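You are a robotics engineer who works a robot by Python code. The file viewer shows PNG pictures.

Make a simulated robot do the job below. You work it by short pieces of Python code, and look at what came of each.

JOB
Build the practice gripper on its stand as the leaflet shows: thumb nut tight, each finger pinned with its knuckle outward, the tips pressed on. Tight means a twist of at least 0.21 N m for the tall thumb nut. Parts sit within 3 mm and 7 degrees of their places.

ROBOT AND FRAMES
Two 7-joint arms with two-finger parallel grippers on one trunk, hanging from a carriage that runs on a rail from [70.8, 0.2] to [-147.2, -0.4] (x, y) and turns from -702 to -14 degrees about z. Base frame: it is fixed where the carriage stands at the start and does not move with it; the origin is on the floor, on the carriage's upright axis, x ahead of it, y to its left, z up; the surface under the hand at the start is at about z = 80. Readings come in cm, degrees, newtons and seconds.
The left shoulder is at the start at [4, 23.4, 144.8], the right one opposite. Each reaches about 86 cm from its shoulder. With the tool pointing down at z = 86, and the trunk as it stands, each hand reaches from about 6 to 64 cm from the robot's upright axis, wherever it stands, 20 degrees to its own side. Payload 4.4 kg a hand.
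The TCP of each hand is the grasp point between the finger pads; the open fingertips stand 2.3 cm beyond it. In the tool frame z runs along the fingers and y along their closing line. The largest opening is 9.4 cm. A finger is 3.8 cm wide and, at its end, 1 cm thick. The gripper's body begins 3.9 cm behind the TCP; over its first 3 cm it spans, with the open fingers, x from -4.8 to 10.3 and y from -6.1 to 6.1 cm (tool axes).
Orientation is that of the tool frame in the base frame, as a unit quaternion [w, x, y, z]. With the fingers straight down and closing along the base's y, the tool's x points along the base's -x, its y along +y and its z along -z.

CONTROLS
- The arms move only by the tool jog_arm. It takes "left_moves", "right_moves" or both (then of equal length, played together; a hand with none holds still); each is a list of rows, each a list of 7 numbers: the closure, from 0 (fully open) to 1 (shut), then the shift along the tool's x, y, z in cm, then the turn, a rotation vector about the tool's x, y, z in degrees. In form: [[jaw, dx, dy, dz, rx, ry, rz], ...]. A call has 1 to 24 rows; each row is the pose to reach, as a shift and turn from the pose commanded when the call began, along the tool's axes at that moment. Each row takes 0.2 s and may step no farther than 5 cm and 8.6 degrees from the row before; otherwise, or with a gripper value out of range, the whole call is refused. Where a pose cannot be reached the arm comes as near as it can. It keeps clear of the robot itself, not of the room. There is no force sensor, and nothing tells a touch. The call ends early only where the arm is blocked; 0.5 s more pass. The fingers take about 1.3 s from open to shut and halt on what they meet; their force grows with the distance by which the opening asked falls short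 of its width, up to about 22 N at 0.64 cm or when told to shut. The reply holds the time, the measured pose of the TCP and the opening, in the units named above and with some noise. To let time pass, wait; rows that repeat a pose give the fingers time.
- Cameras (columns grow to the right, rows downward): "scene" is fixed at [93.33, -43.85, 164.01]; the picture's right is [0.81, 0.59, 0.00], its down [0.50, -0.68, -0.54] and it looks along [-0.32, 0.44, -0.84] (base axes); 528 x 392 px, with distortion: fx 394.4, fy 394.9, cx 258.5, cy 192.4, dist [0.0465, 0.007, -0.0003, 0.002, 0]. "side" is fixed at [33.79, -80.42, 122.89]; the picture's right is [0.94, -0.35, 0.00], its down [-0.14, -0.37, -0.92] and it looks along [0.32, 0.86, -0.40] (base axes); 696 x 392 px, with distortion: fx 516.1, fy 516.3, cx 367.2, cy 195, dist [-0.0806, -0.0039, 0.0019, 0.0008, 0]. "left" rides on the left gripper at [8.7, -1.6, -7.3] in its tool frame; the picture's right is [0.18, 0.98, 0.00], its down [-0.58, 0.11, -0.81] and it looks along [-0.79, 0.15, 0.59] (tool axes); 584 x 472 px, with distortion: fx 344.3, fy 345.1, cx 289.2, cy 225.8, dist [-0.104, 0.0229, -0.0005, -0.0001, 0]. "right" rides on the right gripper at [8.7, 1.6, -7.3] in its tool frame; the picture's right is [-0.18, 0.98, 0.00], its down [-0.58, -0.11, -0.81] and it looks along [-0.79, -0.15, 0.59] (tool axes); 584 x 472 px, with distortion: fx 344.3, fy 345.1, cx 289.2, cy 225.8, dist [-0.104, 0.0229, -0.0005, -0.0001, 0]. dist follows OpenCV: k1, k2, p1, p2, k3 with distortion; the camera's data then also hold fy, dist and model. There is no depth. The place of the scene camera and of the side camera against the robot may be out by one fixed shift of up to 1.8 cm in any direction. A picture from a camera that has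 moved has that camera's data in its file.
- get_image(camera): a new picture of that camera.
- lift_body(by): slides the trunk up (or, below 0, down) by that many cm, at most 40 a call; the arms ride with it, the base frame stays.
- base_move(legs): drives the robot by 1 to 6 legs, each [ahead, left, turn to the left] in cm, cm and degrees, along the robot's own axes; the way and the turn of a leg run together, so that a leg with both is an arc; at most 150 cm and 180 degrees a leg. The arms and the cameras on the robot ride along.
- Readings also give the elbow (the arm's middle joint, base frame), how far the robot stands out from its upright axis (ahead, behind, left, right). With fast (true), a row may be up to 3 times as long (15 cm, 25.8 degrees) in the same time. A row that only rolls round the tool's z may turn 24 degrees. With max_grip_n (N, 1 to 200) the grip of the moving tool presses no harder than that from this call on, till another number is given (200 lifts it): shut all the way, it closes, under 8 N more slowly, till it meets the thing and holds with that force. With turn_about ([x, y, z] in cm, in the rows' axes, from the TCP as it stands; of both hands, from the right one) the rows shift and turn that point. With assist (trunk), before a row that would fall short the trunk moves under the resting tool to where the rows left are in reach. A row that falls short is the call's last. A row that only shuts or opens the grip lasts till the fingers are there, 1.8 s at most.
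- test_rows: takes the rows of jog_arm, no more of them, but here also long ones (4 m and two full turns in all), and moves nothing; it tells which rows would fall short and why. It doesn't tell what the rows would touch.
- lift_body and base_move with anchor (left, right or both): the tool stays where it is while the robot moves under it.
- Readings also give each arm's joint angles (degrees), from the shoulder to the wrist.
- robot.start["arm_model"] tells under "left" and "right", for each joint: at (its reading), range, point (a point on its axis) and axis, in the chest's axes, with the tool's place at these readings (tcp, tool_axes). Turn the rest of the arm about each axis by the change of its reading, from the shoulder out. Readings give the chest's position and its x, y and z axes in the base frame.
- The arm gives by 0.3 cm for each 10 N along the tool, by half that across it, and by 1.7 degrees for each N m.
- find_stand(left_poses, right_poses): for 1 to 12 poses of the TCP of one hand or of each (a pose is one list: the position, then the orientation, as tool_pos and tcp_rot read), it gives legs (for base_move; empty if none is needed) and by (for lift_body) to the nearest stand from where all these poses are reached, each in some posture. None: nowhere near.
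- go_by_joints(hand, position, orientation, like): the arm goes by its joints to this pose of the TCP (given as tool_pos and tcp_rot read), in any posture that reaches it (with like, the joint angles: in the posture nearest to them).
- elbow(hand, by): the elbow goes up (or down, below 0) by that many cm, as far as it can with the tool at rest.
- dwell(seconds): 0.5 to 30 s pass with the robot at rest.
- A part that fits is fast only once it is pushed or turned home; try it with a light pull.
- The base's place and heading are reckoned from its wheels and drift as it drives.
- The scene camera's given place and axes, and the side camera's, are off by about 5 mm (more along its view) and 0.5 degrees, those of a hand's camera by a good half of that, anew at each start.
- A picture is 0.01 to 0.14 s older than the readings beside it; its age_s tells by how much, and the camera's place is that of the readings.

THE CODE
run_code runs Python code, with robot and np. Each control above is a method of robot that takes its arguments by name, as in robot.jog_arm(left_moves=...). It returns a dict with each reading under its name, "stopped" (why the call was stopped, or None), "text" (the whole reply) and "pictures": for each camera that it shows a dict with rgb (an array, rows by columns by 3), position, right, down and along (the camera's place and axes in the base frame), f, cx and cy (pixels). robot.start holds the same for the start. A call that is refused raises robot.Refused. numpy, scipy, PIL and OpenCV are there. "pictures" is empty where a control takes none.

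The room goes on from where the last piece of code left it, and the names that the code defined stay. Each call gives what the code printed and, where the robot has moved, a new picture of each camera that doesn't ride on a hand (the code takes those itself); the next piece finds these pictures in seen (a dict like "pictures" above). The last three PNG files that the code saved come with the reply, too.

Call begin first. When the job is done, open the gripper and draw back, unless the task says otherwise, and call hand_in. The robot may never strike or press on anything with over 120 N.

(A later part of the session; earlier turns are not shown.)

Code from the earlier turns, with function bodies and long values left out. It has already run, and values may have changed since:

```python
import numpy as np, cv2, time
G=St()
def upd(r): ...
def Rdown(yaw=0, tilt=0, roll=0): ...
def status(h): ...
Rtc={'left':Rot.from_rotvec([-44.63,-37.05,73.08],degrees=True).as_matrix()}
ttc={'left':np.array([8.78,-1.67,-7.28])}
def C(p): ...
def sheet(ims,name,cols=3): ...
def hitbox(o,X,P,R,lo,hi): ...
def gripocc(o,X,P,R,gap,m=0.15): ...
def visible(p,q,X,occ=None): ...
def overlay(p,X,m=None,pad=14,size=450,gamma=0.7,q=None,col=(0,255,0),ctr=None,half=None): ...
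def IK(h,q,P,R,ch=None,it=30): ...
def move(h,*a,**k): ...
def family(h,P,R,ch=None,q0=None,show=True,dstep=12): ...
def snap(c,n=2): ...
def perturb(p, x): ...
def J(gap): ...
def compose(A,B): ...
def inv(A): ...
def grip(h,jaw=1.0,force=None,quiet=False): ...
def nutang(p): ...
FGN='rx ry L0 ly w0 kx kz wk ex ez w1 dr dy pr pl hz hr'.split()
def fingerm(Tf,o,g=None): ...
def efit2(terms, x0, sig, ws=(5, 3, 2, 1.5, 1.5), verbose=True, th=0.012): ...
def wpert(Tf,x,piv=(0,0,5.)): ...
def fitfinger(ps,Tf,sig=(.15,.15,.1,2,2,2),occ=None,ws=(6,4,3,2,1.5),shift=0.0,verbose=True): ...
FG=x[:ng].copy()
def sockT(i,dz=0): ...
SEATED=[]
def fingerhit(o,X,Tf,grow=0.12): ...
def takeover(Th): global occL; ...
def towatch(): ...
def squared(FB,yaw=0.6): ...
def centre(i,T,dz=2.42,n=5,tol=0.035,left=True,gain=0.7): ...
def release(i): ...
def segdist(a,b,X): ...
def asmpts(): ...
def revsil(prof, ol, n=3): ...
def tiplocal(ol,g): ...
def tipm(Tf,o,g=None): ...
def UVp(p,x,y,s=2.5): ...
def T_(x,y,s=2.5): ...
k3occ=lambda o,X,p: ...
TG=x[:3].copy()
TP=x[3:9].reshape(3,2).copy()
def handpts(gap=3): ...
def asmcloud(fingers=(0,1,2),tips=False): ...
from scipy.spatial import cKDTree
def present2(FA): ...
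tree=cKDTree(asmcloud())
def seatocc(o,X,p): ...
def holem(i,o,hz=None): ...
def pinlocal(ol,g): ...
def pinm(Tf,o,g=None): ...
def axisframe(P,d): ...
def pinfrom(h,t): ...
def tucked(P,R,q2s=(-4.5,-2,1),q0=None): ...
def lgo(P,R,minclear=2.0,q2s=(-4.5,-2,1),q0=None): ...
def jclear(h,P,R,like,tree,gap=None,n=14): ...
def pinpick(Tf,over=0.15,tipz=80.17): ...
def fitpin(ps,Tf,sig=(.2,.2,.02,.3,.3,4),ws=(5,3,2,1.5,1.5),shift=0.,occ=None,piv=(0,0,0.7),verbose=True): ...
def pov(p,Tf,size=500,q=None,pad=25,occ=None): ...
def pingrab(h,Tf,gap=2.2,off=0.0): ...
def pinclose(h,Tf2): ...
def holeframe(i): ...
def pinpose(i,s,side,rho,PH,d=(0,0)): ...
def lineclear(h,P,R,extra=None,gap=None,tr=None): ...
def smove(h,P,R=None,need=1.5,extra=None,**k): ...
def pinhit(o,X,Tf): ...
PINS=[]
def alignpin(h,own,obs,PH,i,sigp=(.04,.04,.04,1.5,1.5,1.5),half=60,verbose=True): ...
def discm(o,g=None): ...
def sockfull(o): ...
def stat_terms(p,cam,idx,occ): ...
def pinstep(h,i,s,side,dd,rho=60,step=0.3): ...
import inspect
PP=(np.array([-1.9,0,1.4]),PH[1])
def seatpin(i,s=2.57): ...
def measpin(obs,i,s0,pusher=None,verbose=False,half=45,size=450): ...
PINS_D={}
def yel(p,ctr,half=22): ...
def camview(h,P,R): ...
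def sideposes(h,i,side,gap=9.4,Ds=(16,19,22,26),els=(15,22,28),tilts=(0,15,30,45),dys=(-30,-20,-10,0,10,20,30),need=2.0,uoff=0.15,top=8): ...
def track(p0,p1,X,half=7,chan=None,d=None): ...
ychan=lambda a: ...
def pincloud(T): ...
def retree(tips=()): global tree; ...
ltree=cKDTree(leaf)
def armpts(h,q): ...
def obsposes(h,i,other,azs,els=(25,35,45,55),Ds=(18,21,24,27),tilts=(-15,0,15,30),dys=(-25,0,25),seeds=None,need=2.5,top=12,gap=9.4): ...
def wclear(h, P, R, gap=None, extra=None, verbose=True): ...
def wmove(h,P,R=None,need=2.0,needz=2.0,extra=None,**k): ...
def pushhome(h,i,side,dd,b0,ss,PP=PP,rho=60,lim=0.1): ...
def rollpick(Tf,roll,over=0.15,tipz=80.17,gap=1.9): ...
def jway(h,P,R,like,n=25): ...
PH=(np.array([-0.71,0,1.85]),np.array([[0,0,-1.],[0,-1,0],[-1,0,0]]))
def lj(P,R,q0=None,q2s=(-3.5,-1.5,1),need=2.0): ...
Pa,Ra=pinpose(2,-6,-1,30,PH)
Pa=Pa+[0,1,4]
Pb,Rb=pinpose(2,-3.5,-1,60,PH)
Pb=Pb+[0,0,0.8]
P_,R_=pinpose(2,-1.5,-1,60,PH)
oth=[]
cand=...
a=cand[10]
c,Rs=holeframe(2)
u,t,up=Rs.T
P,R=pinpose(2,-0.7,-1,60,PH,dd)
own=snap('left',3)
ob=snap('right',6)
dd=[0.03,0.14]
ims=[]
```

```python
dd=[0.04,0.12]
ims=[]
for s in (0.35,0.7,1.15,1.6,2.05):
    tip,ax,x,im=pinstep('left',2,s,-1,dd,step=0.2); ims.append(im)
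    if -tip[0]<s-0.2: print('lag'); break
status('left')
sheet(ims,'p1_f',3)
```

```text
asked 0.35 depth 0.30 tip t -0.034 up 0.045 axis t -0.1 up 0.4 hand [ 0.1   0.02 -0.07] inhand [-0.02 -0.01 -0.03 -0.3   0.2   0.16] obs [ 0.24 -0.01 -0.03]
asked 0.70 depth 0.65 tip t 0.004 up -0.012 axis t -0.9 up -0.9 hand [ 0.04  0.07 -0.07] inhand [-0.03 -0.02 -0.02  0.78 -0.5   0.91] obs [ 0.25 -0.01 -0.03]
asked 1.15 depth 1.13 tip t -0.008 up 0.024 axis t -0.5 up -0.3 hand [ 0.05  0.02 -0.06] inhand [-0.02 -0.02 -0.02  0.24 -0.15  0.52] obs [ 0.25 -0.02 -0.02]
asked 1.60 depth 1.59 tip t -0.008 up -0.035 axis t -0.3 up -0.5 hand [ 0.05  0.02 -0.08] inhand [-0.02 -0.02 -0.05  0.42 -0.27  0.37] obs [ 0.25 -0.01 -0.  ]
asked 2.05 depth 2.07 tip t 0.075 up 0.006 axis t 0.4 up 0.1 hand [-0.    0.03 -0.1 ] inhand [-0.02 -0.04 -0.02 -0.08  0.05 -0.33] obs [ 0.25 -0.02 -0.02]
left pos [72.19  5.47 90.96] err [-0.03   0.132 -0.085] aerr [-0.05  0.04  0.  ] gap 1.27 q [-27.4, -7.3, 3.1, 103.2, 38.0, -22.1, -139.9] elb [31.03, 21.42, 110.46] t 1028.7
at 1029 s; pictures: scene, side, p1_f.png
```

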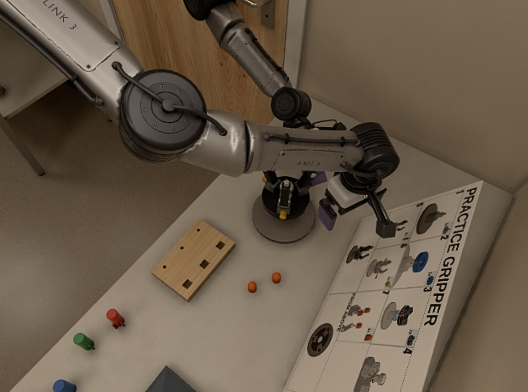

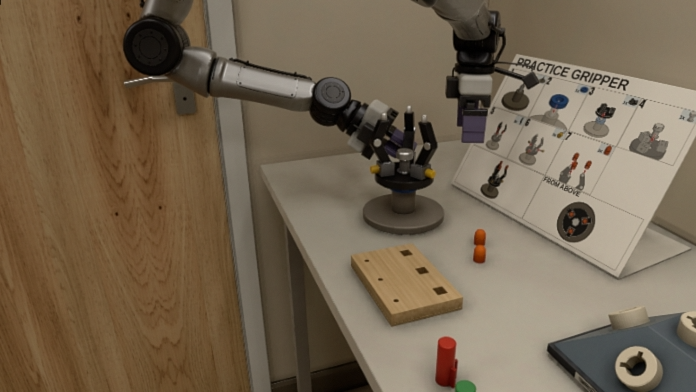

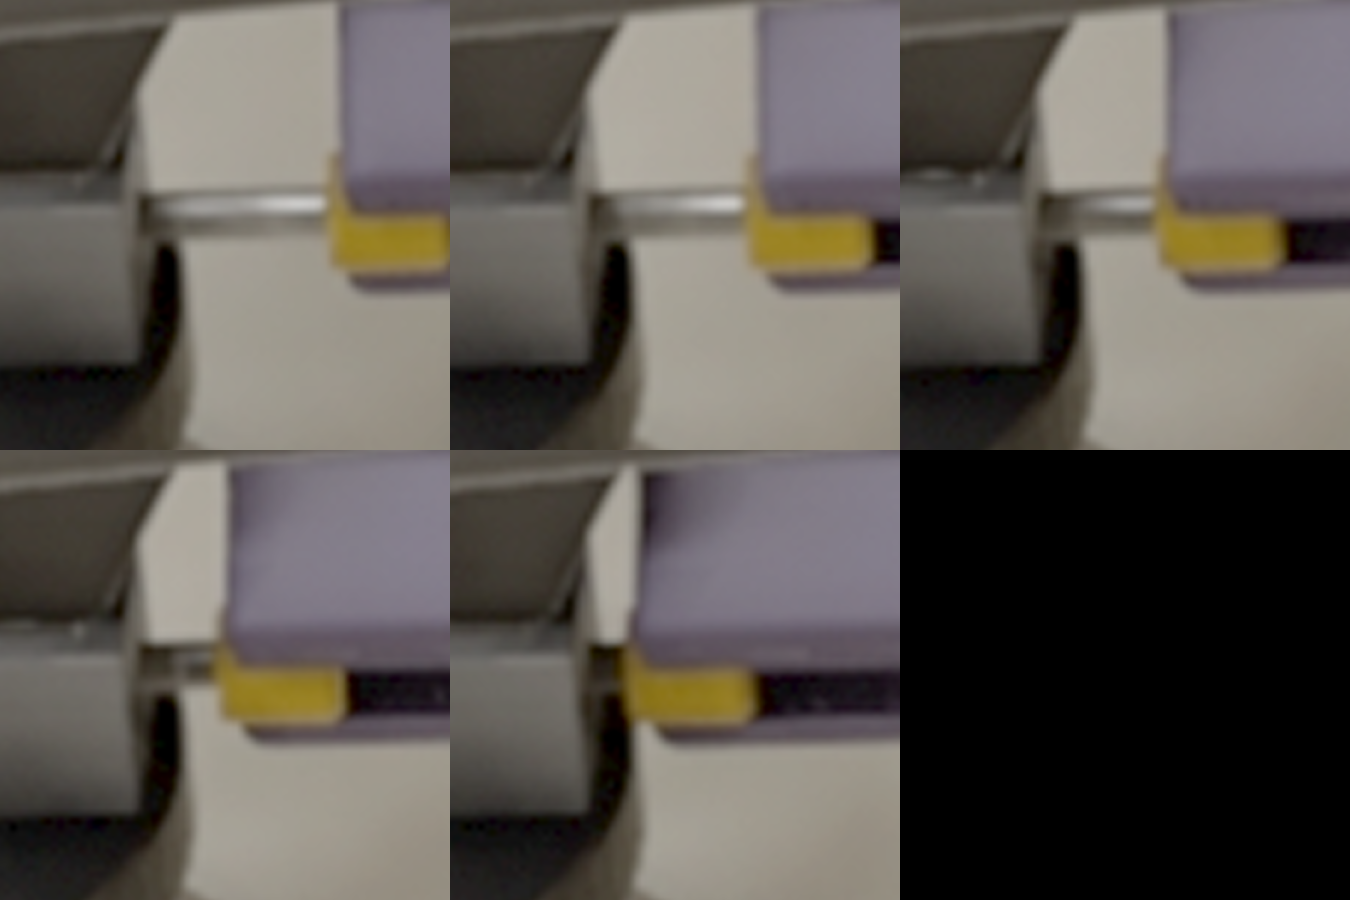

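```python
grip('left',J(1.9))
P,R=pinpose(2,0.1,-1,60,PH,dd); move('left',P,R,step=0.4,quiet=True); grip('left',1,quiet=True)
P,R=pinpose(2,1.6,-1,60,PP,dd); move('left',P,R,step=0.4,quiet=True); upd(robot.dwell(seconds=0.5))
b0=snap('right',6); d,im=measpin(b0,2,2.1,'left')
seq=pushhome('left',2,-1,dd,b0,(2.1,2.3,2.45,2.6,2.72,2.84),lim=0.08)
P,R=pinpose(2,2.3,-1,60,PP,dd); move('left',P,R,step=0.15,quiet=True)
P,R=pinpose(2,-0.5,-1,60,PP,dd); move('left',P,R,step=0.6); upd(robot.dwell(seconds=0.5))
o=snap('right',8); d,im=measpin(o,2,2.5,'left')
sheet([overlay(o_,np.zeros((1,3))+[0,0,500],size=450,ctr=c+u*0.2,half=40,gamma=0.55) for o_ in [b0]+seq[-5:]+[o]]+[im],'p1_g',4)
```

```text
grip left gap 1.85
pin depth 1.98 +-0.02 [-0.04 -0.05  3.12 -3.28] cam [ 0.29 -0.01  0.04  0.22 -0.04  0.09]
2.1 lag 0.12 pin 0.04 (1.00) sock 0.00 (1.00) sock2 0.01 (1.00)
2.3 lag -0.11 pin 0.18 (0.87) sock 0.00 (1.00) sock2 0.09 (0.94)
2.45 lag 0.02 pin 0.14 (0.85) sock 0.00 (1.00) sock2 0.10 (0.92)
2.6 lag 0.10 pin 0.21 (0.75) sock 0.03 (1.00) sock2 0.14 (0.89)
2.72 lag 0.21 pin 0.26 (0.74) sock 0.07 (1.00) sock2 0.17 (0.89)
2.84 lag 0.32 pin 0.28 (0.79) sock 0.11 (0.99) sock2 0.21 (0.90)
left pos [74.61  8.19 90.74] err [ 0.039 -0.082 -0.08 ] aerr [ 0.08 -0.07 -0.08] gap 0.01 q [-25.5, -2.2, 4.2, 101.8, 41.5, -22.7, -138.2] elb [32.86, 24.18, 109.57] t 1043.1
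pin depth 2.48 +-0.02 [-0.02 -0.03  1.59 -2.32] cam [ 0.29 -0.02  0.    0.2   0.02  0.04]
at 1044 s; pictures: scene, side, p1_g.png
```

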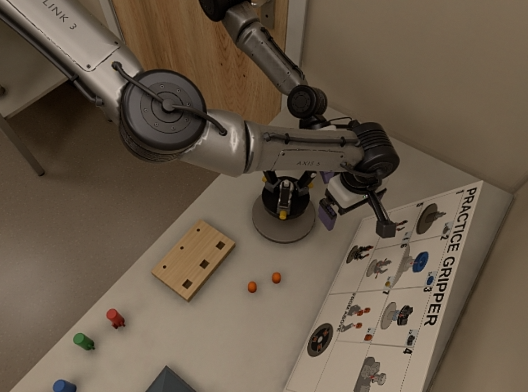

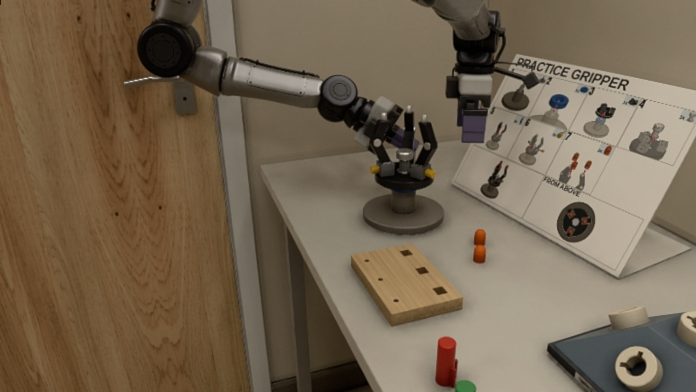

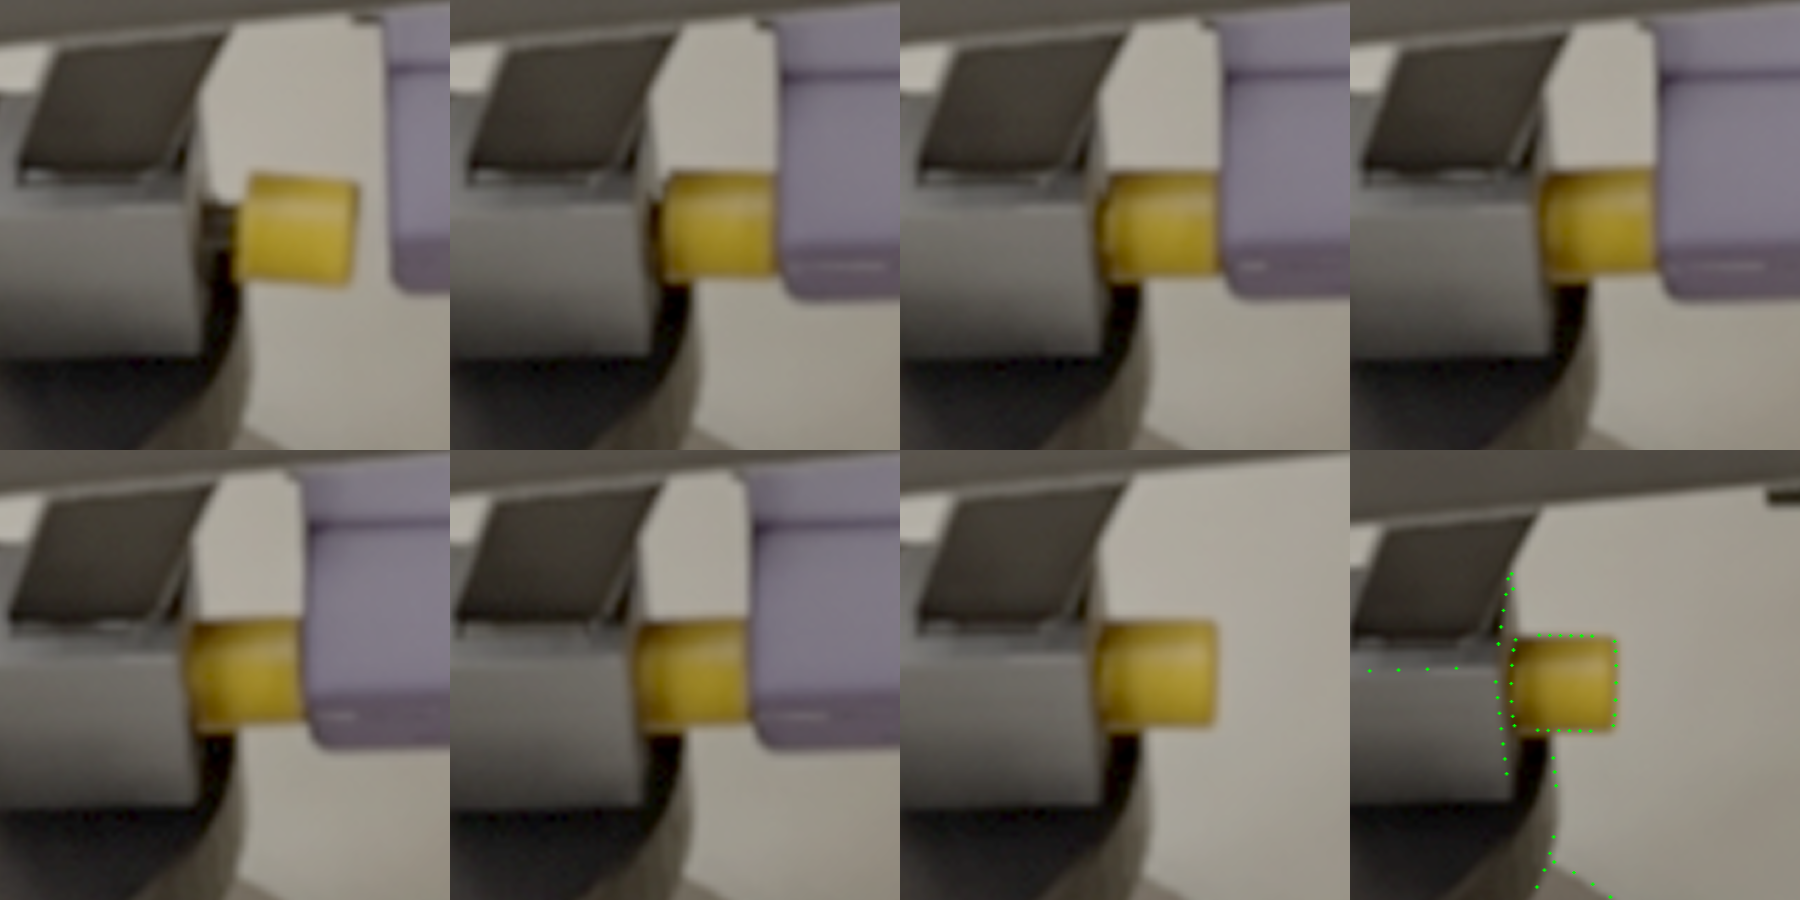

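```python
PINS.append(seatpin(2,2.48)); PINS_D[2]=PINS[-1]; retree()
P,R=pinpose(2,-2.0,-1,60,PP,dd); wmove('left',P+[0,0,1],R,need=1.5,step=1)
lj(Pa,Ra,q0=[-15,-1,3,110,15,-65,-120],need=2.5)
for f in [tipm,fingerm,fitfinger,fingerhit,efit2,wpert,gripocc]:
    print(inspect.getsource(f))
print(TG,TP); print([ (T[0].round(2),T[1][:,2].round(3)) for T in SEATED])
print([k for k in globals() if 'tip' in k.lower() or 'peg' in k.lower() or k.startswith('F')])
```

```text
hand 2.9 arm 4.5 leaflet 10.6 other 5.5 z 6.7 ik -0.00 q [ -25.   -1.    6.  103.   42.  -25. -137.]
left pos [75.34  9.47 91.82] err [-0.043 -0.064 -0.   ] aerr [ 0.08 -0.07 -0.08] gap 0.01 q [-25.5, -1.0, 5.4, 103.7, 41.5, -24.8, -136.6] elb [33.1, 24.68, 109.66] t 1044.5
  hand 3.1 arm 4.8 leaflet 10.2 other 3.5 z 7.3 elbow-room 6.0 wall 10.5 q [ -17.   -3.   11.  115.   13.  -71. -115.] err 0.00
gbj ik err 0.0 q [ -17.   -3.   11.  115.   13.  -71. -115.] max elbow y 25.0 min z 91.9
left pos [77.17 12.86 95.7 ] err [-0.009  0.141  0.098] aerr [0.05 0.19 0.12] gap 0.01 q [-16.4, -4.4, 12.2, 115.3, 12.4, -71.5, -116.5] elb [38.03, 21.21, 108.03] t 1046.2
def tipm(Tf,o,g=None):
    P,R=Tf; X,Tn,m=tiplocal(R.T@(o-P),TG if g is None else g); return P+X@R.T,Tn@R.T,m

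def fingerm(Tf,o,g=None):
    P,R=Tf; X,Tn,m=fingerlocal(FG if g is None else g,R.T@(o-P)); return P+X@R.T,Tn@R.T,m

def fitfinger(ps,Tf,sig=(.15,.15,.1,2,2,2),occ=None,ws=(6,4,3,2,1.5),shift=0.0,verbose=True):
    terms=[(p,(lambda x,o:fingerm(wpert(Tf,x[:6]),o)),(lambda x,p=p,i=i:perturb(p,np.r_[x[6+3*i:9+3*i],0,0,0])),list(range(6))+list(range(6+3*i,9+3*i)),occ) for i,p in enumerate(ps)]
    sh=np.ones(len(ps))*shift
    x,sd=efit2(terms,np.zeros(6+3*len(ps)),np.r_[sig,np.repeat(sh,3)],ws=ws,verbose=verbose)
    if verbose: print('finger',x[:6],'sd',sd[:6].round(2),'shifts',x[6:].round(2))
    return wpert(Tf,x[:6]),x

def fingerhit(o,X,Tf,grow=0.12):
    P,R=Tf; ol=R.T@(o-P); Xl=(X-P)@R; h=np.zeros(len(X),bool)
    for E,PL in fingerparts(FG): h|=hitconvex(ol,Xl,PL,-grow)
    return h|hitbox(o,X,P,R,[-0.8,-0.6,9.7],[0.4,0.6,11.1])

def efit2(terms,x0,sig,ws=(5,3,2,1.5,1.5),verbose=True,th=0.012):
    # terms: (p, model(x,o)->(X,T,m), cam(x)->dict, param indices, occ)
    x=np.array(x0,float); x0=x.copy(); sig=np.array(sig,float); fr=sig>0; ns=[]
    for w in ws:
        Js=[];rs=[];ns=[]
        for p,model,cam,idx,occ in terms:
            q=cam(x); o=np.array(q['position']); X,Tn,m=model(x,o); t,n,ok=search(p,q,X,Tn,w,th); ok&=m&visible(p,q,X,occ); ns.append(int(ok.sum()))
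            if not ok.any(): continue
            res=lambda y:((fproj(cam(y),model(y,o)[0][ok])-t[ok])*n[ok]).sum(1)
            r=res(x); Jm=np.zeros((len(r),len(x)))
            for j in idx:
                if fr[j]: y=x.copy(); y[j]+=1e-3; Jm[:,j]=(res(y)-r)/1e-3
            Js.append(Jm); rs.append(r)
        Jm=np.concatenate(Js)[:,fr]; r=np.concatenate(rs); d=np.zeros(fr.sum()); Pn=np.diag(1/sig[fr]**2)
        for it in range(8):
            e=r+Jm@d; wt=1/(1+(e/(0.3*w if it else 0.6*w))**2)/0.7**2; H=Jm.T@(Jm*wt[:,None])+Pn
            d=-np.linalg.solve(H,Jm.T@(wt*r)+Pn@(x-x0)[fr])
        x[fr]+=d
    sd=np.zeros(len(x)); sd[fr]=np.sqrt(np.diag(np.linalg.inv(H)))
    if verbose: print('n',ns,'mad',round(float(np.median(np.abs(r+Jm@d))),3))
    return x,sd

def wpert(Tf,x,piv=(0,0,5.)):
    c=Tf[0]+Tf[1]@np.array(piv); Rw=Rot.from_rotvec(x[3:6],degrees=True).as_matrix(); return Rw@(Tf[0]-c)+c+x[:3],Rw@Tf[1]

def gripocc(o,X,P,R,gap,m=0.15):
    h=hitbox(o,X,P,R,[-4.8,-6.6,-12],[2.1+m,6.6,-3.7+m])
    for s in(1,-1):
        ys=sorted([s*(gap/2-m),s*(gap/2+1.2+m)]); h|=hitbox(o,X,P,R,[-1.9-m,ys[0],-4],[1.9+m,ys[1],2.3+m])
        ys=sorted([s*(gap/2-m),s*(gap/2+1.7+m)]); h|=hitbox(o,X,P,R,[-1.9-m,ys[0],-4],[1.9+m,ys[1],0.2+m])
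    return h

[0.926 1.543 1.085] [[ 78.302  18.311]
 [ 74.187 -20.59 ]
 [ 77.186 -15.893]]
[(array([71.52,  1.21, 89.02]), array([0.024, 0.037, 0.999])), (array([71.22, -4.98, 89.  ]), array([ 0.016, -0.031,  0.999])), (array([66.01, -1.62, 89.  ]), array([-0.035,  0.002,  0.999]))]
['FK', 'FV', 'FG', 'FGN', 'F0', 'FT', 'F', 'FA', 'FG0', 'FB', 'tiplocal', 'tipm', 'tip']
at 1046 s; pictures: scene, side
```

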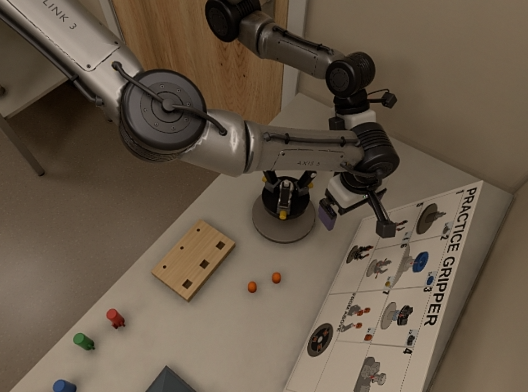

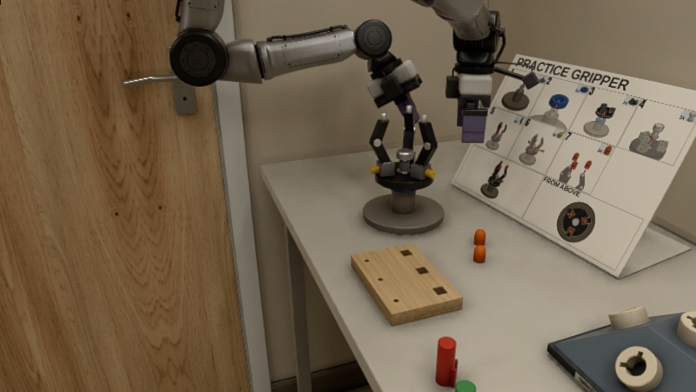

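```python
print(FG,FGN)
for z in(101.5,104):
    print(z); L=family('left',[71.6,1.3,z],Rdown(-110),q0=[0,10,-30,110,10,-105,-70],dstep=6)
wmove('right',[81,-8,101],Rdown(150,0))
wmove('right',[77,-8,105],Rdown(145,0)); upd(robot.dwell(seconds=0.5))
g1=snap('right',6)
sheet([overlay(g1,np.zeros((1,3))+[0,0,500],size=900,ctr=[69.6,-1.8,98],half=170,gamma=0.7)],'peg_a',1)
```

```text
[ 0.669  0.788  2.264  0.789  0.844  1.56   6.211  0.954 -0.205  9.726  0.689  0.653  0.968  0.491  1.216  1.073  0.337] ['rx', 'ry', 'L0', 'ly', 'w0', 'kx', 'kz', 'wk', 'ex', 'ez', 'w1', 'dr', 'dy', 'pr', 'pl', 'hz', 'hr']
101.5
    [  91.   19. -146.  117.   58.  -42.   22.] [ 83.3  18.1 143.2]
    [  75.   34. -123.  117.   57.  -62.    6.] [ 81.4  27.5 134.7]
    [ 53.  40. -95. 117.  51. -79.  -7.] [ 76.2  32.6 126.1]
    [ 30.  37. -68. 117.  42. -93. -21.] [ 68.9  33.9 118.3]
    [  12.   26.  -43.  117.   28. -106.  -39.] [ 59.7  31.1 111.5]
    [   0.    9.  -24.  117.    9. -113.  -62.] [ 50.3  24.  107.7]
    [  -5.  -11.   -8.  117.  -12. -113.  -87.] [ 43.   13.9 108. ]
    [  -6.  -23.    1.  117.  -24. -108. -101.] [ 40.4   7.4 110.2]
104
    [  95.   20. -145.  120.   60.  -43.   21.] [ 83.4  18.8 145.2]
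    [  83.   32. -129.  120.   60.  -58.   10.] [ 82.6  25.8 138.8]
    [  68.   38. -110.  120.   57.  -71.    1.] [ 79.8  30.6 132.3]
    [ 52.  41. -90. 120.  52. -83.  -8.] [ 75.9  33.2 126. ]
    [ 36.  39. -71. 120.  46. -94. -17.] [ 70.9  34.  120.2]
    [  21.   32.  -52.  120.   37. -104.  -29.] [ 64.8  32.8 114.8]
    [  10.   22.  -37.  120.   26. -112.  -43.] [ 58.   29.4 110.4]
    [   8.   20.  -34.  120.   23. -114.  -47.] [ 56.7  28.4 109.7]
  hand 5.0 arm 7.3 leaflet 5.0 other 5.4 z 12.9 ik -0.00 q [ 60.   1. -94.  72.  62. -77. -95.]
right pos [ 81.19  -7.94 101.03] err [0.19 0.06 0.03] aerr [-0.03 -0.11  0.2 ] gap 9.35 q [60.6, 0.8, -95.3, 71.8, 63.2, -76.3, -94.6] elb [61.0, -32.32, 126.57] t 1047.3
  hand 6.2 arm 8.7 leaflet 10.8 other 9.4 z 17.7 ik -0.00 q [ 62.   6. -94.  87.  62. -82. -81.]
right pos [ 77.04  -7.99 104.93] err [ 0.04  0.01 -0.07] aerr [-0.07 -0.22  0.09] gap 9.35 q [61.9, 6.2, -94.2, 87.4, 62.0, -82.0, -81.1] elb [60.48, -35.65, 126.69] t 1048.2
at 1049 s; pictures: scene, side, peg_a.png
```

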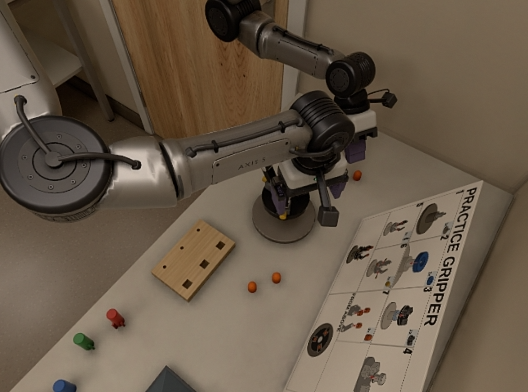

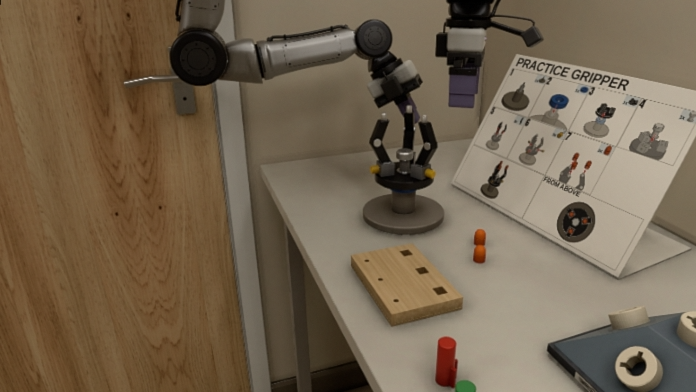

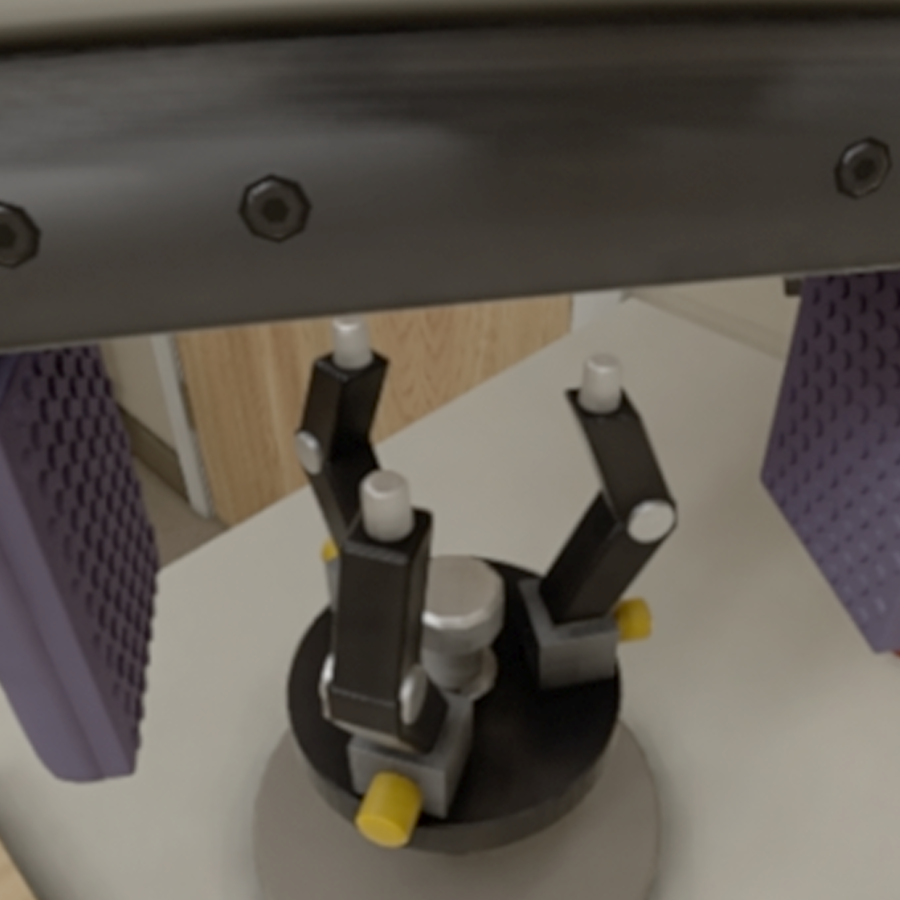

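```python
SE={2:SEATED[0],1:SEATED[1],0:SEATED[2]}
def pegbase(T): return T[0]+T[1]@np.array([FG[8],0,FG[9]])
def sockocc(o,X,p,skip=None):
    h=np.zeros(len(X),bool)
    for i in range(3):
        h|=hitbox(o,X,*sockT(i,2.26),[-1.3,-1.4,-2.3],[1.3,1.4,0.15])
        if i!=skip: h|=fingerhit(o,X,SE[i])
    return h|(X[:,2]<91.3)
for i in range(3): print(i,pegbase(SE[i]))
def obspeg(h,B,other,azs,els=(10,17,24,31),Ds=(20,23,26),tilts=(0,10,20,30,40),dys=(-15,0,15),seeds=None,need=2.5,top=12,gap=9.4,tuck=False):
    out=[]; oh='left' if h=='right' else 'right'
    X=np.array([b+[dx,dy,dz] for b in B for dx in(-1,1) for dy in(-1,1) for dz in(-0.5,3.0)])
    c=np.mean(B,0)+[0,0,1]
    OP=np.concatenate([P_+handpts(3)@R_.T for P_,R_,q_ in other]); otree=cKDTree(OP); atree=cKDTree(np.concatenate([armpts(oh,q_) for P_,R_,q_ in other]))
    for D in Ds:
      for el in els:
        for az in azs:
            o=c+D*np.array([np.cos(np.radians(az))*np.cos(np.radians(el)),np.sin(np.radians(az))*np.cos(np.radians(el)),np.sin(np.radians(el))])
            for dy in dys:
                for tl in tilts:
                    R=Rdown(az+180+dy,tl); P=o-R@ttc[h]; v=(X-o)@(R@Rtc[h])
                    if (abs(v[:,0]/v[:,2])>0.66).any() or (abs(v[:,1]/v[:,2])>0.54).any(): continue
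                    if gripocc(o,X,P,R,gap).any(): continue
                    W=P+handpts(gap)@R.T; d=min(tree.query(W)[0].min(),ltree.query(W)[0].min()-1,otree.query(W)[0].min()-2,atree.query(W)[0].min()-7)
                    if d<need or W[:,2].min()<84.5: continue
                    for sd in seeds:
                        q,e,elb=IK(h,sd,P,R,it=50)
                        if e>0.05 or (h=='left' and elb[1]>29): continue
                        A=armpts(h,q); da=min(tree.query(A)[0].min()-5.5,ltree.query(A)[0].min()-5.5,otree.query(A)[0].min()-7,atree.query(A)[0].min()-13)
                        if da<need: continue
                        out.append((D,el,az,round((az+180+dy+180)%360-180),tl,round(d,1),round(da,1),P.round(1),q.round(0),elb.round(0),R,P)); break
    for k,a in enumerate(out[:top]): print(k,*a[:10])
    return out
oth=[]
for i in(0,1):
    for z in(2.9,5.5):
        P=pegbase(SE[i])+[0,0,z]; R=Rdown(45); q,e,el=IK('right',[45,25,-85,100,55,-85,10],P,R,it=80); oth.append((P,R,q)); print(q.round(0),el.round(0))
cand=obspeg('left',[pegbase(SE[0]),pegbase(SE[1])],oth,azs=(105,115,125),Ds=(23,26,29),seeds=[[-25,-3,0,125,0,-80,-50]],top=30)
```

```text
0 [65.873 -1.613 98.724]
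1 [71.283 -5.095 98.724]
2 [71.636  1.395 98.743]
[ 44.   5. -90. 100.  44. -94.  28.] [ 54. -32. 118.]
[ 46.   5. -88. 103.  46. -97.  29.] [ 55. -32. 119.]
[ 48.   6. -87.  93.  48. -90.  20.] [ 55. -34. 120.]
[ 49.   6. -86.  96.  50. -93.  22.] [ 56. -34. 121.]
0 26 10 105 -75 30 2.6 3.8 [ 66.5  10.8 102.1] [-26.   2.   7. 132.  31. -90. -56.] [ 33.  27. 110.]
1 29 10 115 -65 30 4.6 6.3 [ 62.8  12.9 102.6] [-36.  -1.  10. 138.  28. -84. -51.] [ 28.  27. 113.]
2 29 10 115 -65 40 4.0 7.4 [ 62.9  12.8 104.6] [-38.  -0.  12. 139.  39. -77. -54.] [ 27.  29. 114.]
3 29 10 125 -70 30 3.9 5.6 [ 57.6   9.9 102.6] [-43.  -3.   2. 141.  23. -80. -54.] [ 24.  27. 115.]
4 29 10 125 -70 40 3.1 6.6 [ 57.7   9.8 104.6] [-45.  -2.   5. 142.  35. -74. -58.] [ 23.  28. 116.]
5 29 10 125 -55 30 4.4 5.9 [ 60.1  11.7 102.6] [-42.  -8.   7. 140.  20. -77. -46.] [ 23.  24. 115.]
6 29 10 125 -55 40 4.1 7.0 [ 60.2  11.5 104.6] [-45.  -8.   9. 142.  31. -70. -51.] [ 22.  25. 116.]
7 29 17 105 -75 20 4.3 5.0 [ 65.8  13.4 104.1] [ -25.    2.    8.  137.   23. -101.  -54.] [ 34.  27. 110.]
8 29 17 105 -75 30 3.5 5.9 [ 65.9  12.9 106.1] [-27.   3.  12. 139.  34. -96. -54.] [ 34.  28. 110.]
9 29 17 105 -75 40 3.2 7.0 [ 66.   12.7 108.1] [-29.   4.  15. 140.  46. -91. -55.] [ 33.  29. 111.]
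10 29 17 115 -80 20 3.1 4.2 [ 60.4  11.4 104.1] [-33.   1.   2. 142.  19. -98. -56.] [ 29.  27. 112.]
11 29 17 115 -65 20 3.5 4.6 [ 62.9  12.7 104.1] [-31.  -4.   7. 141.  16. -97. -48.] [ 30.  25. 111.]
12 29 17 115 -65 30 3.4 5.5 [ 63.2  12.2 106.1] [-33.  -4.  11. 143.  27. -92. -51.] [ 29.  25. 112.]
13 29 24 105 -90 20 2.6 3.3 [ 63.4  11.4 107.5] [ -24.    5.    3.  143.   26. -110.  -59.] [ 36.  28. 110.]
14 29 24 105 -75 20 3.0 3.8 [ 66.1  12.2 107.5] [ -21.    0.    8.  142.   22. -109.  -52.] [ 36.  25. 109.]
at 1049 s; pictures: none, as the robot has not moved
```

```python
oth=[]
for i in(0,1):
    for z in(2.9,5.5):
        P=pegbase(SE[i])+[0,0,z]; R=Rdown(125); q,e,el=IK('right',[55,10,-92,95,55,-88,-55],P,R,it=80); oth.append((P,R,q)); print(q.round(0),el.round(0))
cand=obspeg('left',[pegbase(SE[0]),pegbase(SE[1])],oth,azs=(10,25,40,55),els=(17,24,31,38),Ds=(22,25,28),tilts=(0,10,20),seeds=[[30,20,-55,95,40,-105,-90],[45,25,-75,95,55,-95,-80]],top=30)
```

```text
[ 50.   4. -96.  99.  49. -89. -47.] [ 57. -33. 121.]
[ 52.   4. -95. 103.  51. -91. -46.] [ 57. -33. 122.]
[ 53.   6. -93.  93.  53. -85. -56.] [ 57. -34. 122.]
[ 55.   6. -92.  96.  55. -88. -55.] [ 58. -35. 123.]
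0 28 17 10 175 20 2.8 3.7 [ 84.    0.6 103.9] [  36.   28.  -49.   88.   61. -106. -121.] [ 72.  28. 119.]
1 28 17 10 -170 20 2.8 3.7 [ 84.6  -2.2 103.9] [  35.   24.  -45.   86.   59. -104. -108.] [ 71.  25. 118.]
at 1049 s; pictures: none, as the robot has not moved
```

```python
oth=[]
for i in(0,1):
    for z in(2.9,5.5):
        P=pegbase(SE[i])+[0,0,z]; R=Rdown(0); q,e,el=IK('right',[40,5,-85,100,45,-95,70],P,R,it=80); oth.append((P,R,q)); print(q.round(0),el.round(0))
cand=obspeg('left',[pegbase(SE[0]),pegbase(SE[1])],oth,azs=(55,65,75,85,95),els=(3,10,17,24),Ds=(22,25,28),tilts=(10,20,30,40),dys=(-10,0,10),seeds=[[-10,0,5,115,20,-100,-85]],top=30)
```

```text
[ 41.   5. -87. 100.  42. -96.  71.] [ 53. -32. 117.]
[ 43.   4. -85. 103.  43. -99.  72.] [ 54. -32. 117.]
[ 45.   6. -83.  93.  45. -93.  63.] [ 55. -33. 119.]
[ 46.   6. -82.  96.  47. -96.  64.] [ 55. -34. 119.]
0 25 3 55 -135 40 4.0 6.3 [ 75.9   7.8 100.9] [   2.   13.   -0.  101.   55. -114.  -98.] [ 53.  27. 109.]
1 25 3 55 -125 40 4.6 6.3 [ 77.6   6.7 100.9] [   3.   10.    3.  101.   52. -111.  -92.] [ 53.  26. 108.]
2 25 3 65 -125 40 4.4 6.2 [ 73.9   8.9 100.9] [  -4.   11.    5.  108.   53. -111.  -92.] [ 49.  27. 108.]
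3 25 3 65 -115 40 4.6 6.6 [ 75.7   8.1 100.9] [  -2.    2.   13.  107.   44. -113.  -92.] [ 48.  22. 107.]
4 25 3 75 -115 40 3.8 5.6 [ 71.7   9.6 100.9] [  -8.    1.   14.  114.   45. -113.  -93.] [ 44.  23. 107.]
5 25 3 75 -105 40 4.0 6.0 [ 73.6   9.2 100.9] [  -7.   -1.   16.  113.   43. -109.  -88.] [ 44.  22. 107.]
6 25 3 85 -105 40 3.3 5.1 [ 69.4   9.9 100.9] [ -14.   -2.   16.  119.   44. -108.  -88.] [ 40.  22. 108.]
7 25 3 85 -95 40 3.4 5.5 [ 71.4   9.9 100.9] [ -13.   -5.   19.  119.   41. -104.  -83.] [ 40.  21. 108.]
8 25 3 95 -95 40 3.0 4.5 [ 67.    9.9 100.9] [ -20.   -7.   18.  124.   41. -103.  -84.] [ 36.  21. 109.]
9 25 3 95 -85 40 3.3 5.0 [ 69.1  10.2 100.9] [-18.  -9.  20. 124.  39. -99. -79.] [ 36.  19. 109.]
10 25 10 55 -135 30 2.9 4.7 [ 75.8   7.6 101.9] [   2.   16.   -5.  108.   48. -113.  -94.] [ 53.  28. 109.]
11 25 10 55 -125 30 3.3 4.7 [ 77.5   6.6 101.9] [   3.   13.   -2.  106.   45. -110.  -88.] [ 53.  27. 109.]
12 25 10 55 -125 40 3.1 5.8 [ 77.4   6.4 104. ] [   4.   10.    3.  105.   54. -114.  -88.] [ 53.  25. 108.]
13 25 10 65 -125 30 3.2 4.5 [ 73.8   8.7 101.9] [  -4.   13.   -0.  113.   46. -111.  -88.] [ 50.  29. 108.]
14 25 10 65 -125 40 2.5 5.6 [ 73.7   8.5 104. ] [  -3.   11.    5.  112.   55. -115.  -88.] [ 50.  27. 108.]
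15 25 10 65 -115 30 3.7 5.0 [ 75.7   8.  101.9] [  -2.    3.    9.  112.   35. -114.  -90.] [ 48.  22. 107.]
16 25 10 75 -115 30 2.5 4.0 [ 71.7   9.4 101.9] [  -9.    2.    9.  119.   36. -114.  -90.] [ 44.  23. 108.]
17 25 10 75 -115 40 2.9 5.1 [ 71.6   9.3 104. ] [  -9.    8.    9.  118.   53. -111.  -83.] [ 46.  27. 108.]
18 25 10 75 -105 30 2.8 4.5 [ 73.6   9.  101.9] [  -7.   -0.   12.  118.   33. -111.  -85.] [ 45.  22. 107.]
19 25 10 85 -105 40 2.8 4.5 [ 69.3   9.6 104. ] [ -13.   -3.   17.  124.   44. -113.  -85.] [ 41.  21. 108.]
20 25 17 65 -115 20 2.6 3.5 [ 75.6   7.8 103. ] [  -2.   12.   -3.  116.   34. -110.  -78.] [ 50.  27. 108.]
21 28 3 55 -125 40 7.4 9.3 [ 79.3   9.1 101.1] [   4.   13.    5.   98.   54. -112.  -95.] [ 54.  27. 109.]
22 28 3 65 -125 40 6.8 9.1 [ 75.1  11.6 101.1] [  -3.   13.    7.  106.   56. -112.  -94.] [ 50.  29. 109.]
23 28 3 65 -115 40 6.8 9.4 [ 77.   10.8 101.1] [  -1.    4.   15.  106.   47. -114.  -94.] [ 49.  23. 108.]
24 28 3 75 -115 40 6.7 8.5 [ 72.4  12.5 101.1] [  -8.    4.   17.  113.   48. -114.  -94.] [ 45.  25. 108.]
25 28 3 75 -105 40 6.5 8.9 [ 74.4  12.1 101.1] [  -7.    1.   19.  112.   46. -110.  -89.] [ 45.  23. 107.]
26 28 3 85 -105 40 6.2 8.0 [ 69.6  12.9 101.1] [ -15.    0.   20.  119.   47. -110.  -90.] [ 40.  24. 108.]
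27 28 3 85 -95 40 6.3 8.3 [ 71.7  12.8 101.1] [ -13.   -3.   22.  119.   44. -106.  -85.] [ 40.  22. 108.]
28 28 3 95 -95 40 5.9 7.4 [ 66.8  12.8 101.1] [ -21.   -5.   21.  124.   45. -104.  -85.] [ 35.  23. 109.]
29 28 3 95 -85 40 5.8 7.8 [ 68.8  13.1 101.1] [ -19.   -7.   24.  124.   42. -100.  -81.] [ 36.  21. 109.]
at 1049 s; pictures: none, as the robot has not moved
```

```python
wmove('right',[76,-16,103],Rdown(90,0))
wmove('right',[72,-20,97],Rdown(20,0))
grip('left',0,quiet=True)
Po=np.array([69,11.8,101.0]); Ro=Rdown(-85,38)
lj(Po,Ro,q0=[-18,-5,18,124,40,-100,-80],need=2.5)
upd(robot.dwell(seconds=0.5)); g2=snap('left',6)
ims=[]
for i in range(3):
    T,x=fitfinger([g1,g2],SE[i],sig=(.05,.05,.05,1.5,1.5,1.5),occ=lambda o,X,p,i=i:sockocc(o,X,p,i),shift=0.1,ws=(5,4,3,2,1.5,1.5))
    print(i,pegbase(T),T[1][:,2]); SE[i]=T
    for k,p in enumerate((g1,g2)):
        q=perturb(p,np.r_[x[6+3*k:9+3*k],0,0,0]); X,Tn,m=fingerm(T,q['position']); m&=visible(p,q,X,lambda o,X,p:sockocc(o,X,p,i))
        ims.append(overlay(p,X[m],q=q,size=450,ctr=pegbase(T)-[0,0,1.5],half=70,gamma=0.7))
sheet(ims[0::2]+ims[1::2],'peg_b',3)
```

```text
hand 6.4 arm 9.7 leaflet 14.7 other 10.5 z 18.7 ik -0.00 q [ 55.  17. -86.  91.  56. -85. -35.]
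right pos [ 76.1  -15.97 103.  ] err [0.1  0.03 0.  ] aerr [ 0.   -0.16  0.  ] gap 9.35 q [55.2, 16.6, -86.2, 91.6, 56.3, -84.6, -34.7] elb [55.56, -41.18, 123.93] t 1050.8
  hand 5.8 arm 10.2 leaflet 15.2 other 19.2 z 12.7 ik -0.00 q [ 40.  22. -75.  93.  44. -86.  26.]
right pos [ 72.21 -19.96  97.05] err [0.21 0.04 0.05] aerr [ 0.13 -0.09 -0.19] gap 9.35 q [39.9, 21.7, -74.8, 92.9, 44.0, -85.8, 26.4] elb [48.11, -41.85, 118.1] t 1053.2
  hand 7.0 arm 8.4 leaflet 9.1 other 20.2 z 8.8 elbow-room 7.7 wall 9.9 q [-20.  -3.  18. 125.  41. -96. -75.] err 0.00
gbj ik err 0.0 q [-20.  -3.  18. 125.  41. -96. -75.] max elbow y 23.3 min z 95.7
left pos [ 68.94  11.84 101.08] err [-0.06  0.04  0.08] aerr [0.07 0.18 0.25] gap 9.4 q [-20.9, -2.1, 17.3, 124.9, 41.8, -95.5, -73.5] elb [36.01, 23.92, 108.77] t 1056.9
n [46, 58] mad 0.448
finger [-0.058 -0.013  0.021 -0.394 -1.436 -0.955] sd [0.04 0.04 0.04 0.37 0.22 0.69] shifts [ 0.09  0.02 -0.06  0.14  0.03 -0.03]
0 [65.696 -1.594 98.745] [-0.06   0.009  0.998]
n [57, 39] mad 0.433
finger [-0.001 -0.021  0.025  0.954 -0.782 -1.022] sd [0.04 0.04 0.04 0.3  0.32 0.58] shifts [ 0.02  0.06 -0.04 -0.02  0.02 -0.06]
1 [71.218 -5.194 98.749] [ 0.002 -0.048  0.999]
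n [60, 61] mad 0.511
finger [ 0.004  0.001  0.013 -0.877  0.383  0.248] sd [0.04 0.04 0.04 0.4  0.25 0.59] shifts [ 0.01 -0.08 -0.07 -0.03  0.08  0.02]
2 [71.672  1.468 98.755] [0.03  0.052 0.998]
at 1057 s; pictures: scene, side, peg_b.png
```

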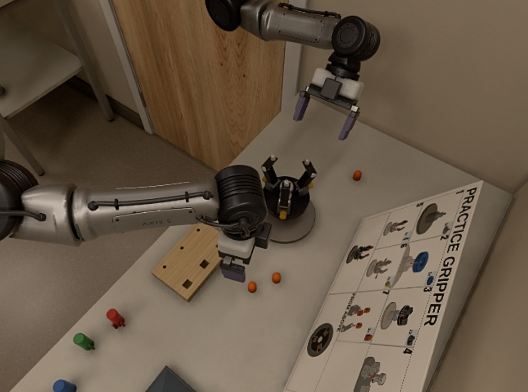

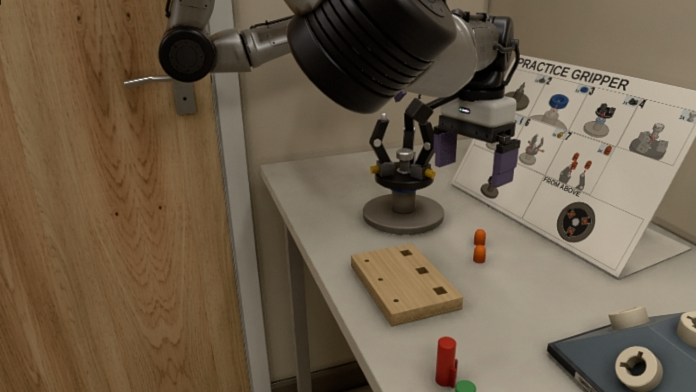

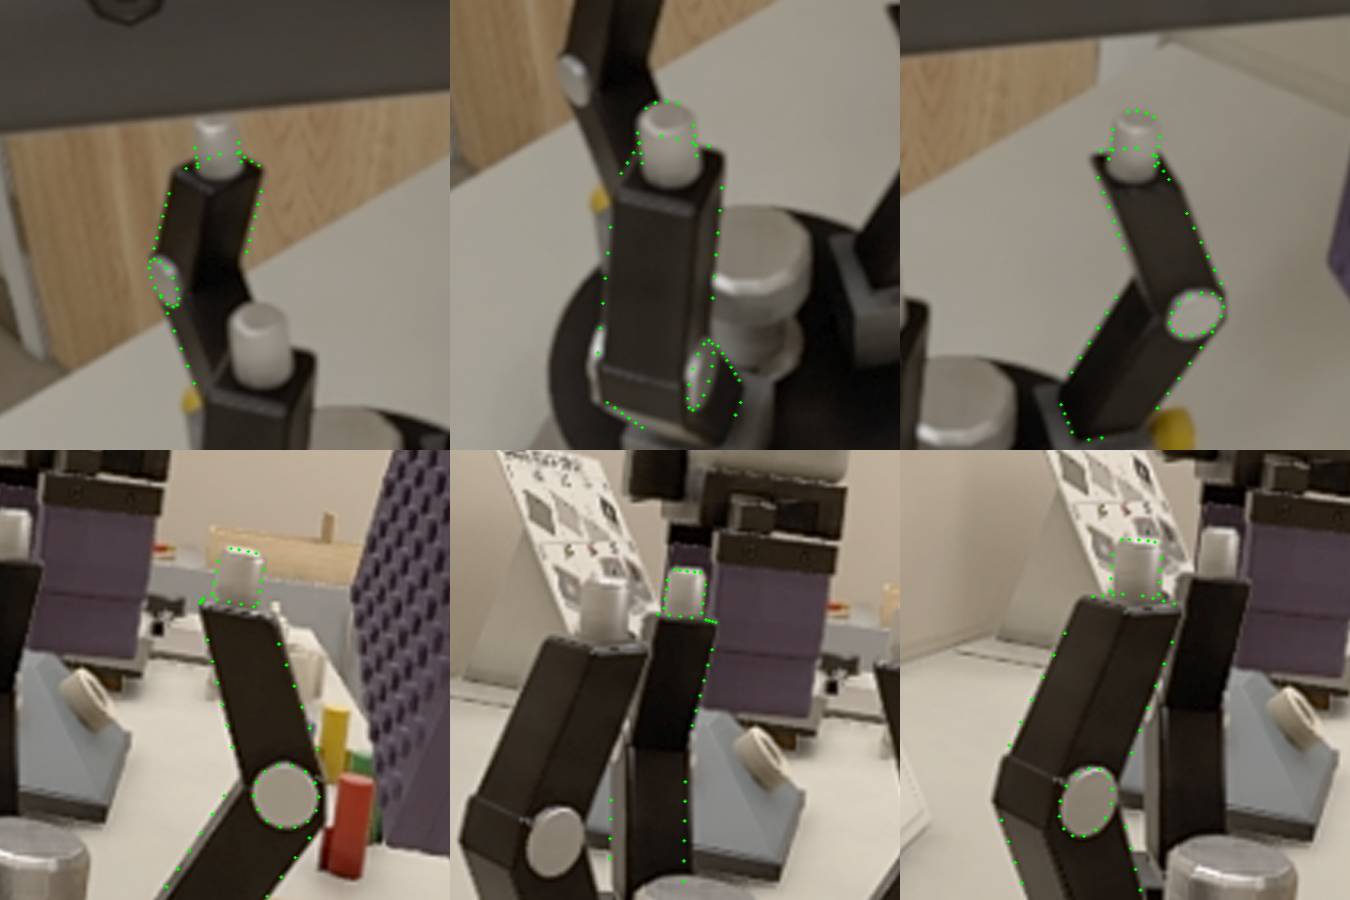

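```python
def fittip(ps,Tf,sig=(.2,.2,.01,.1,.1,0),ws=(5,3,2,1.5,1.5),shift=0.,occ=None,verbose=True):
    terms=[(p,(lambda x,o:tipm(wpert(Tf,x[:6],(0,0,1)),o)),(lambda x,p=p,i=i:perturb(p,np.r_[x[6+3*i:9+3*i],0,0,0])),list(range(6))+list(range(6+3*i,9+3*i)),occ) for i,p in enumerate(ps)]
    x,sd=efit2(terms,np.zeros(6+3*len(ps)),np.r_[sig,np.repeat(np.ones(len(ps))*shift,3)],ws=ws,verbose=verbose)
    if verbose: print('tip',x[:6].round(3),'sd',sd[:6].round(2),'shifts',x[6:].round(2))
    return wpert(Tf,x[:6],(0,0,1)),x
def tov(p,Tf,size=450,half=60):
    q=C(p); X,Tn,m=tipm(Tf,q['position']); m&=visible(p,q,X); return overlay(p,X[m],size=size,ctr=Tf[0]+Tf[1][:,2]*1.2,half=half)
def tipgrab(h,xy,R,gap=3.2,low=0.62):
    mv=(lambda P,R,**k:wmove(h,P,R,needz=-2,**k))
    grip(h,J(gap),200,quiet=True); T=(np.r_[xy,80.05],np.eye(3)); ims=[]
    pose=lambda T:T[0]+[0,0,low]-R[:,2]*2.3
    for dz,st in((5,2.5),(2.3,1.2),(0,0.6)):
        mv(pose(T)+[0,0,dz],R,step=st); upd(robot.dwell(seconds=0.5)); p=snap(h,4); T,x=fittip([p],T,sig=(.2 if dz==5 else .08,)*2+(.01,.1,.1,0)); ims.append(tov(p,T))
    return T,p,ims
T,p,ims=tipgrab('right',TP[1],Rdown(5))
print(T[0],compose(inv(p['cmd']),T)[0])
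sheet(ims,'tb_a',3)
```

```text
hand 7.5 arm 7.8 leaflet 13.1 other 21.7 z 3.7 ik -0.00 q [ 36.  15. -73.  72.  40. -74.  31.]
right pos [ 74.19 -20.34  88.02] err [0.003 0.25  0.05 ] aerr [0.22 0.12 0.39] gap 3.22 q [35.3, 14.3, -72.6, 71.8, 39.6, -74.6, 30.5] elb [48.33, -36.88, 115.34] t 1061.0
n [37] mad 0.102
tip [ 0.006 -0.113 -0.001  0.002 -0.006  0.   ] sd [0.01 0.01 0.01 0.1  0.1  0.  ] shifts [0. 0. 0.]
  hand 7.9 arm 7.7 leaflet 12.3 other 22.9 z 1.0 ik -0.00 q [ 34.  13. -73.  66.  39. -70.  29.]
right pos [ 74.21 -20.64  85.25] err [ 0.016  0.063 -0.019] aerr [0.22 0.12 0.39] gap 3.22 q [34.4, 12.3, -72.7, 65.5, 39.2, -70.5, 28.1] elb [48.49, -35.53, 114.81] t 1063.1
n [37] mad 0.142
tip [-0.081  0.153 -0.001  0.     0.     0.   ] sd [0.01 0.01 0.01 0.1  0.1  0.  ] shifts [0. 0. 0.]
  hand 7.8 arm 7.6 leaflet 11.2 other 22.9 z -1.3 ik -0.00 q [ 34.  10. -73.  60.  39. -67.  27.]
right pos [ 74.21 -20.56  83.14] err [ 0.097 -0.01   0.172] aerr [0.1  0.23 0.39] gap 3.22 q [33.7, 10.1, -72.8, 59.7, 38.8, -67.0, 26.1] elb [48.45, -33.96, 114.28] t 1064.7
n [37] mad 0.159
tip [ 0.029  0.025  0.001 -0.002  0.004  0.   ] sd [0.01 0.01 0.01 0.1  0.1  0.  ] shifts [0. 0. 0.]
[ 74.141 -20.525  80.049] [-0.031  0.022  2.919]
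at 1065 s; pictures: scene, side, tb_a.png
```

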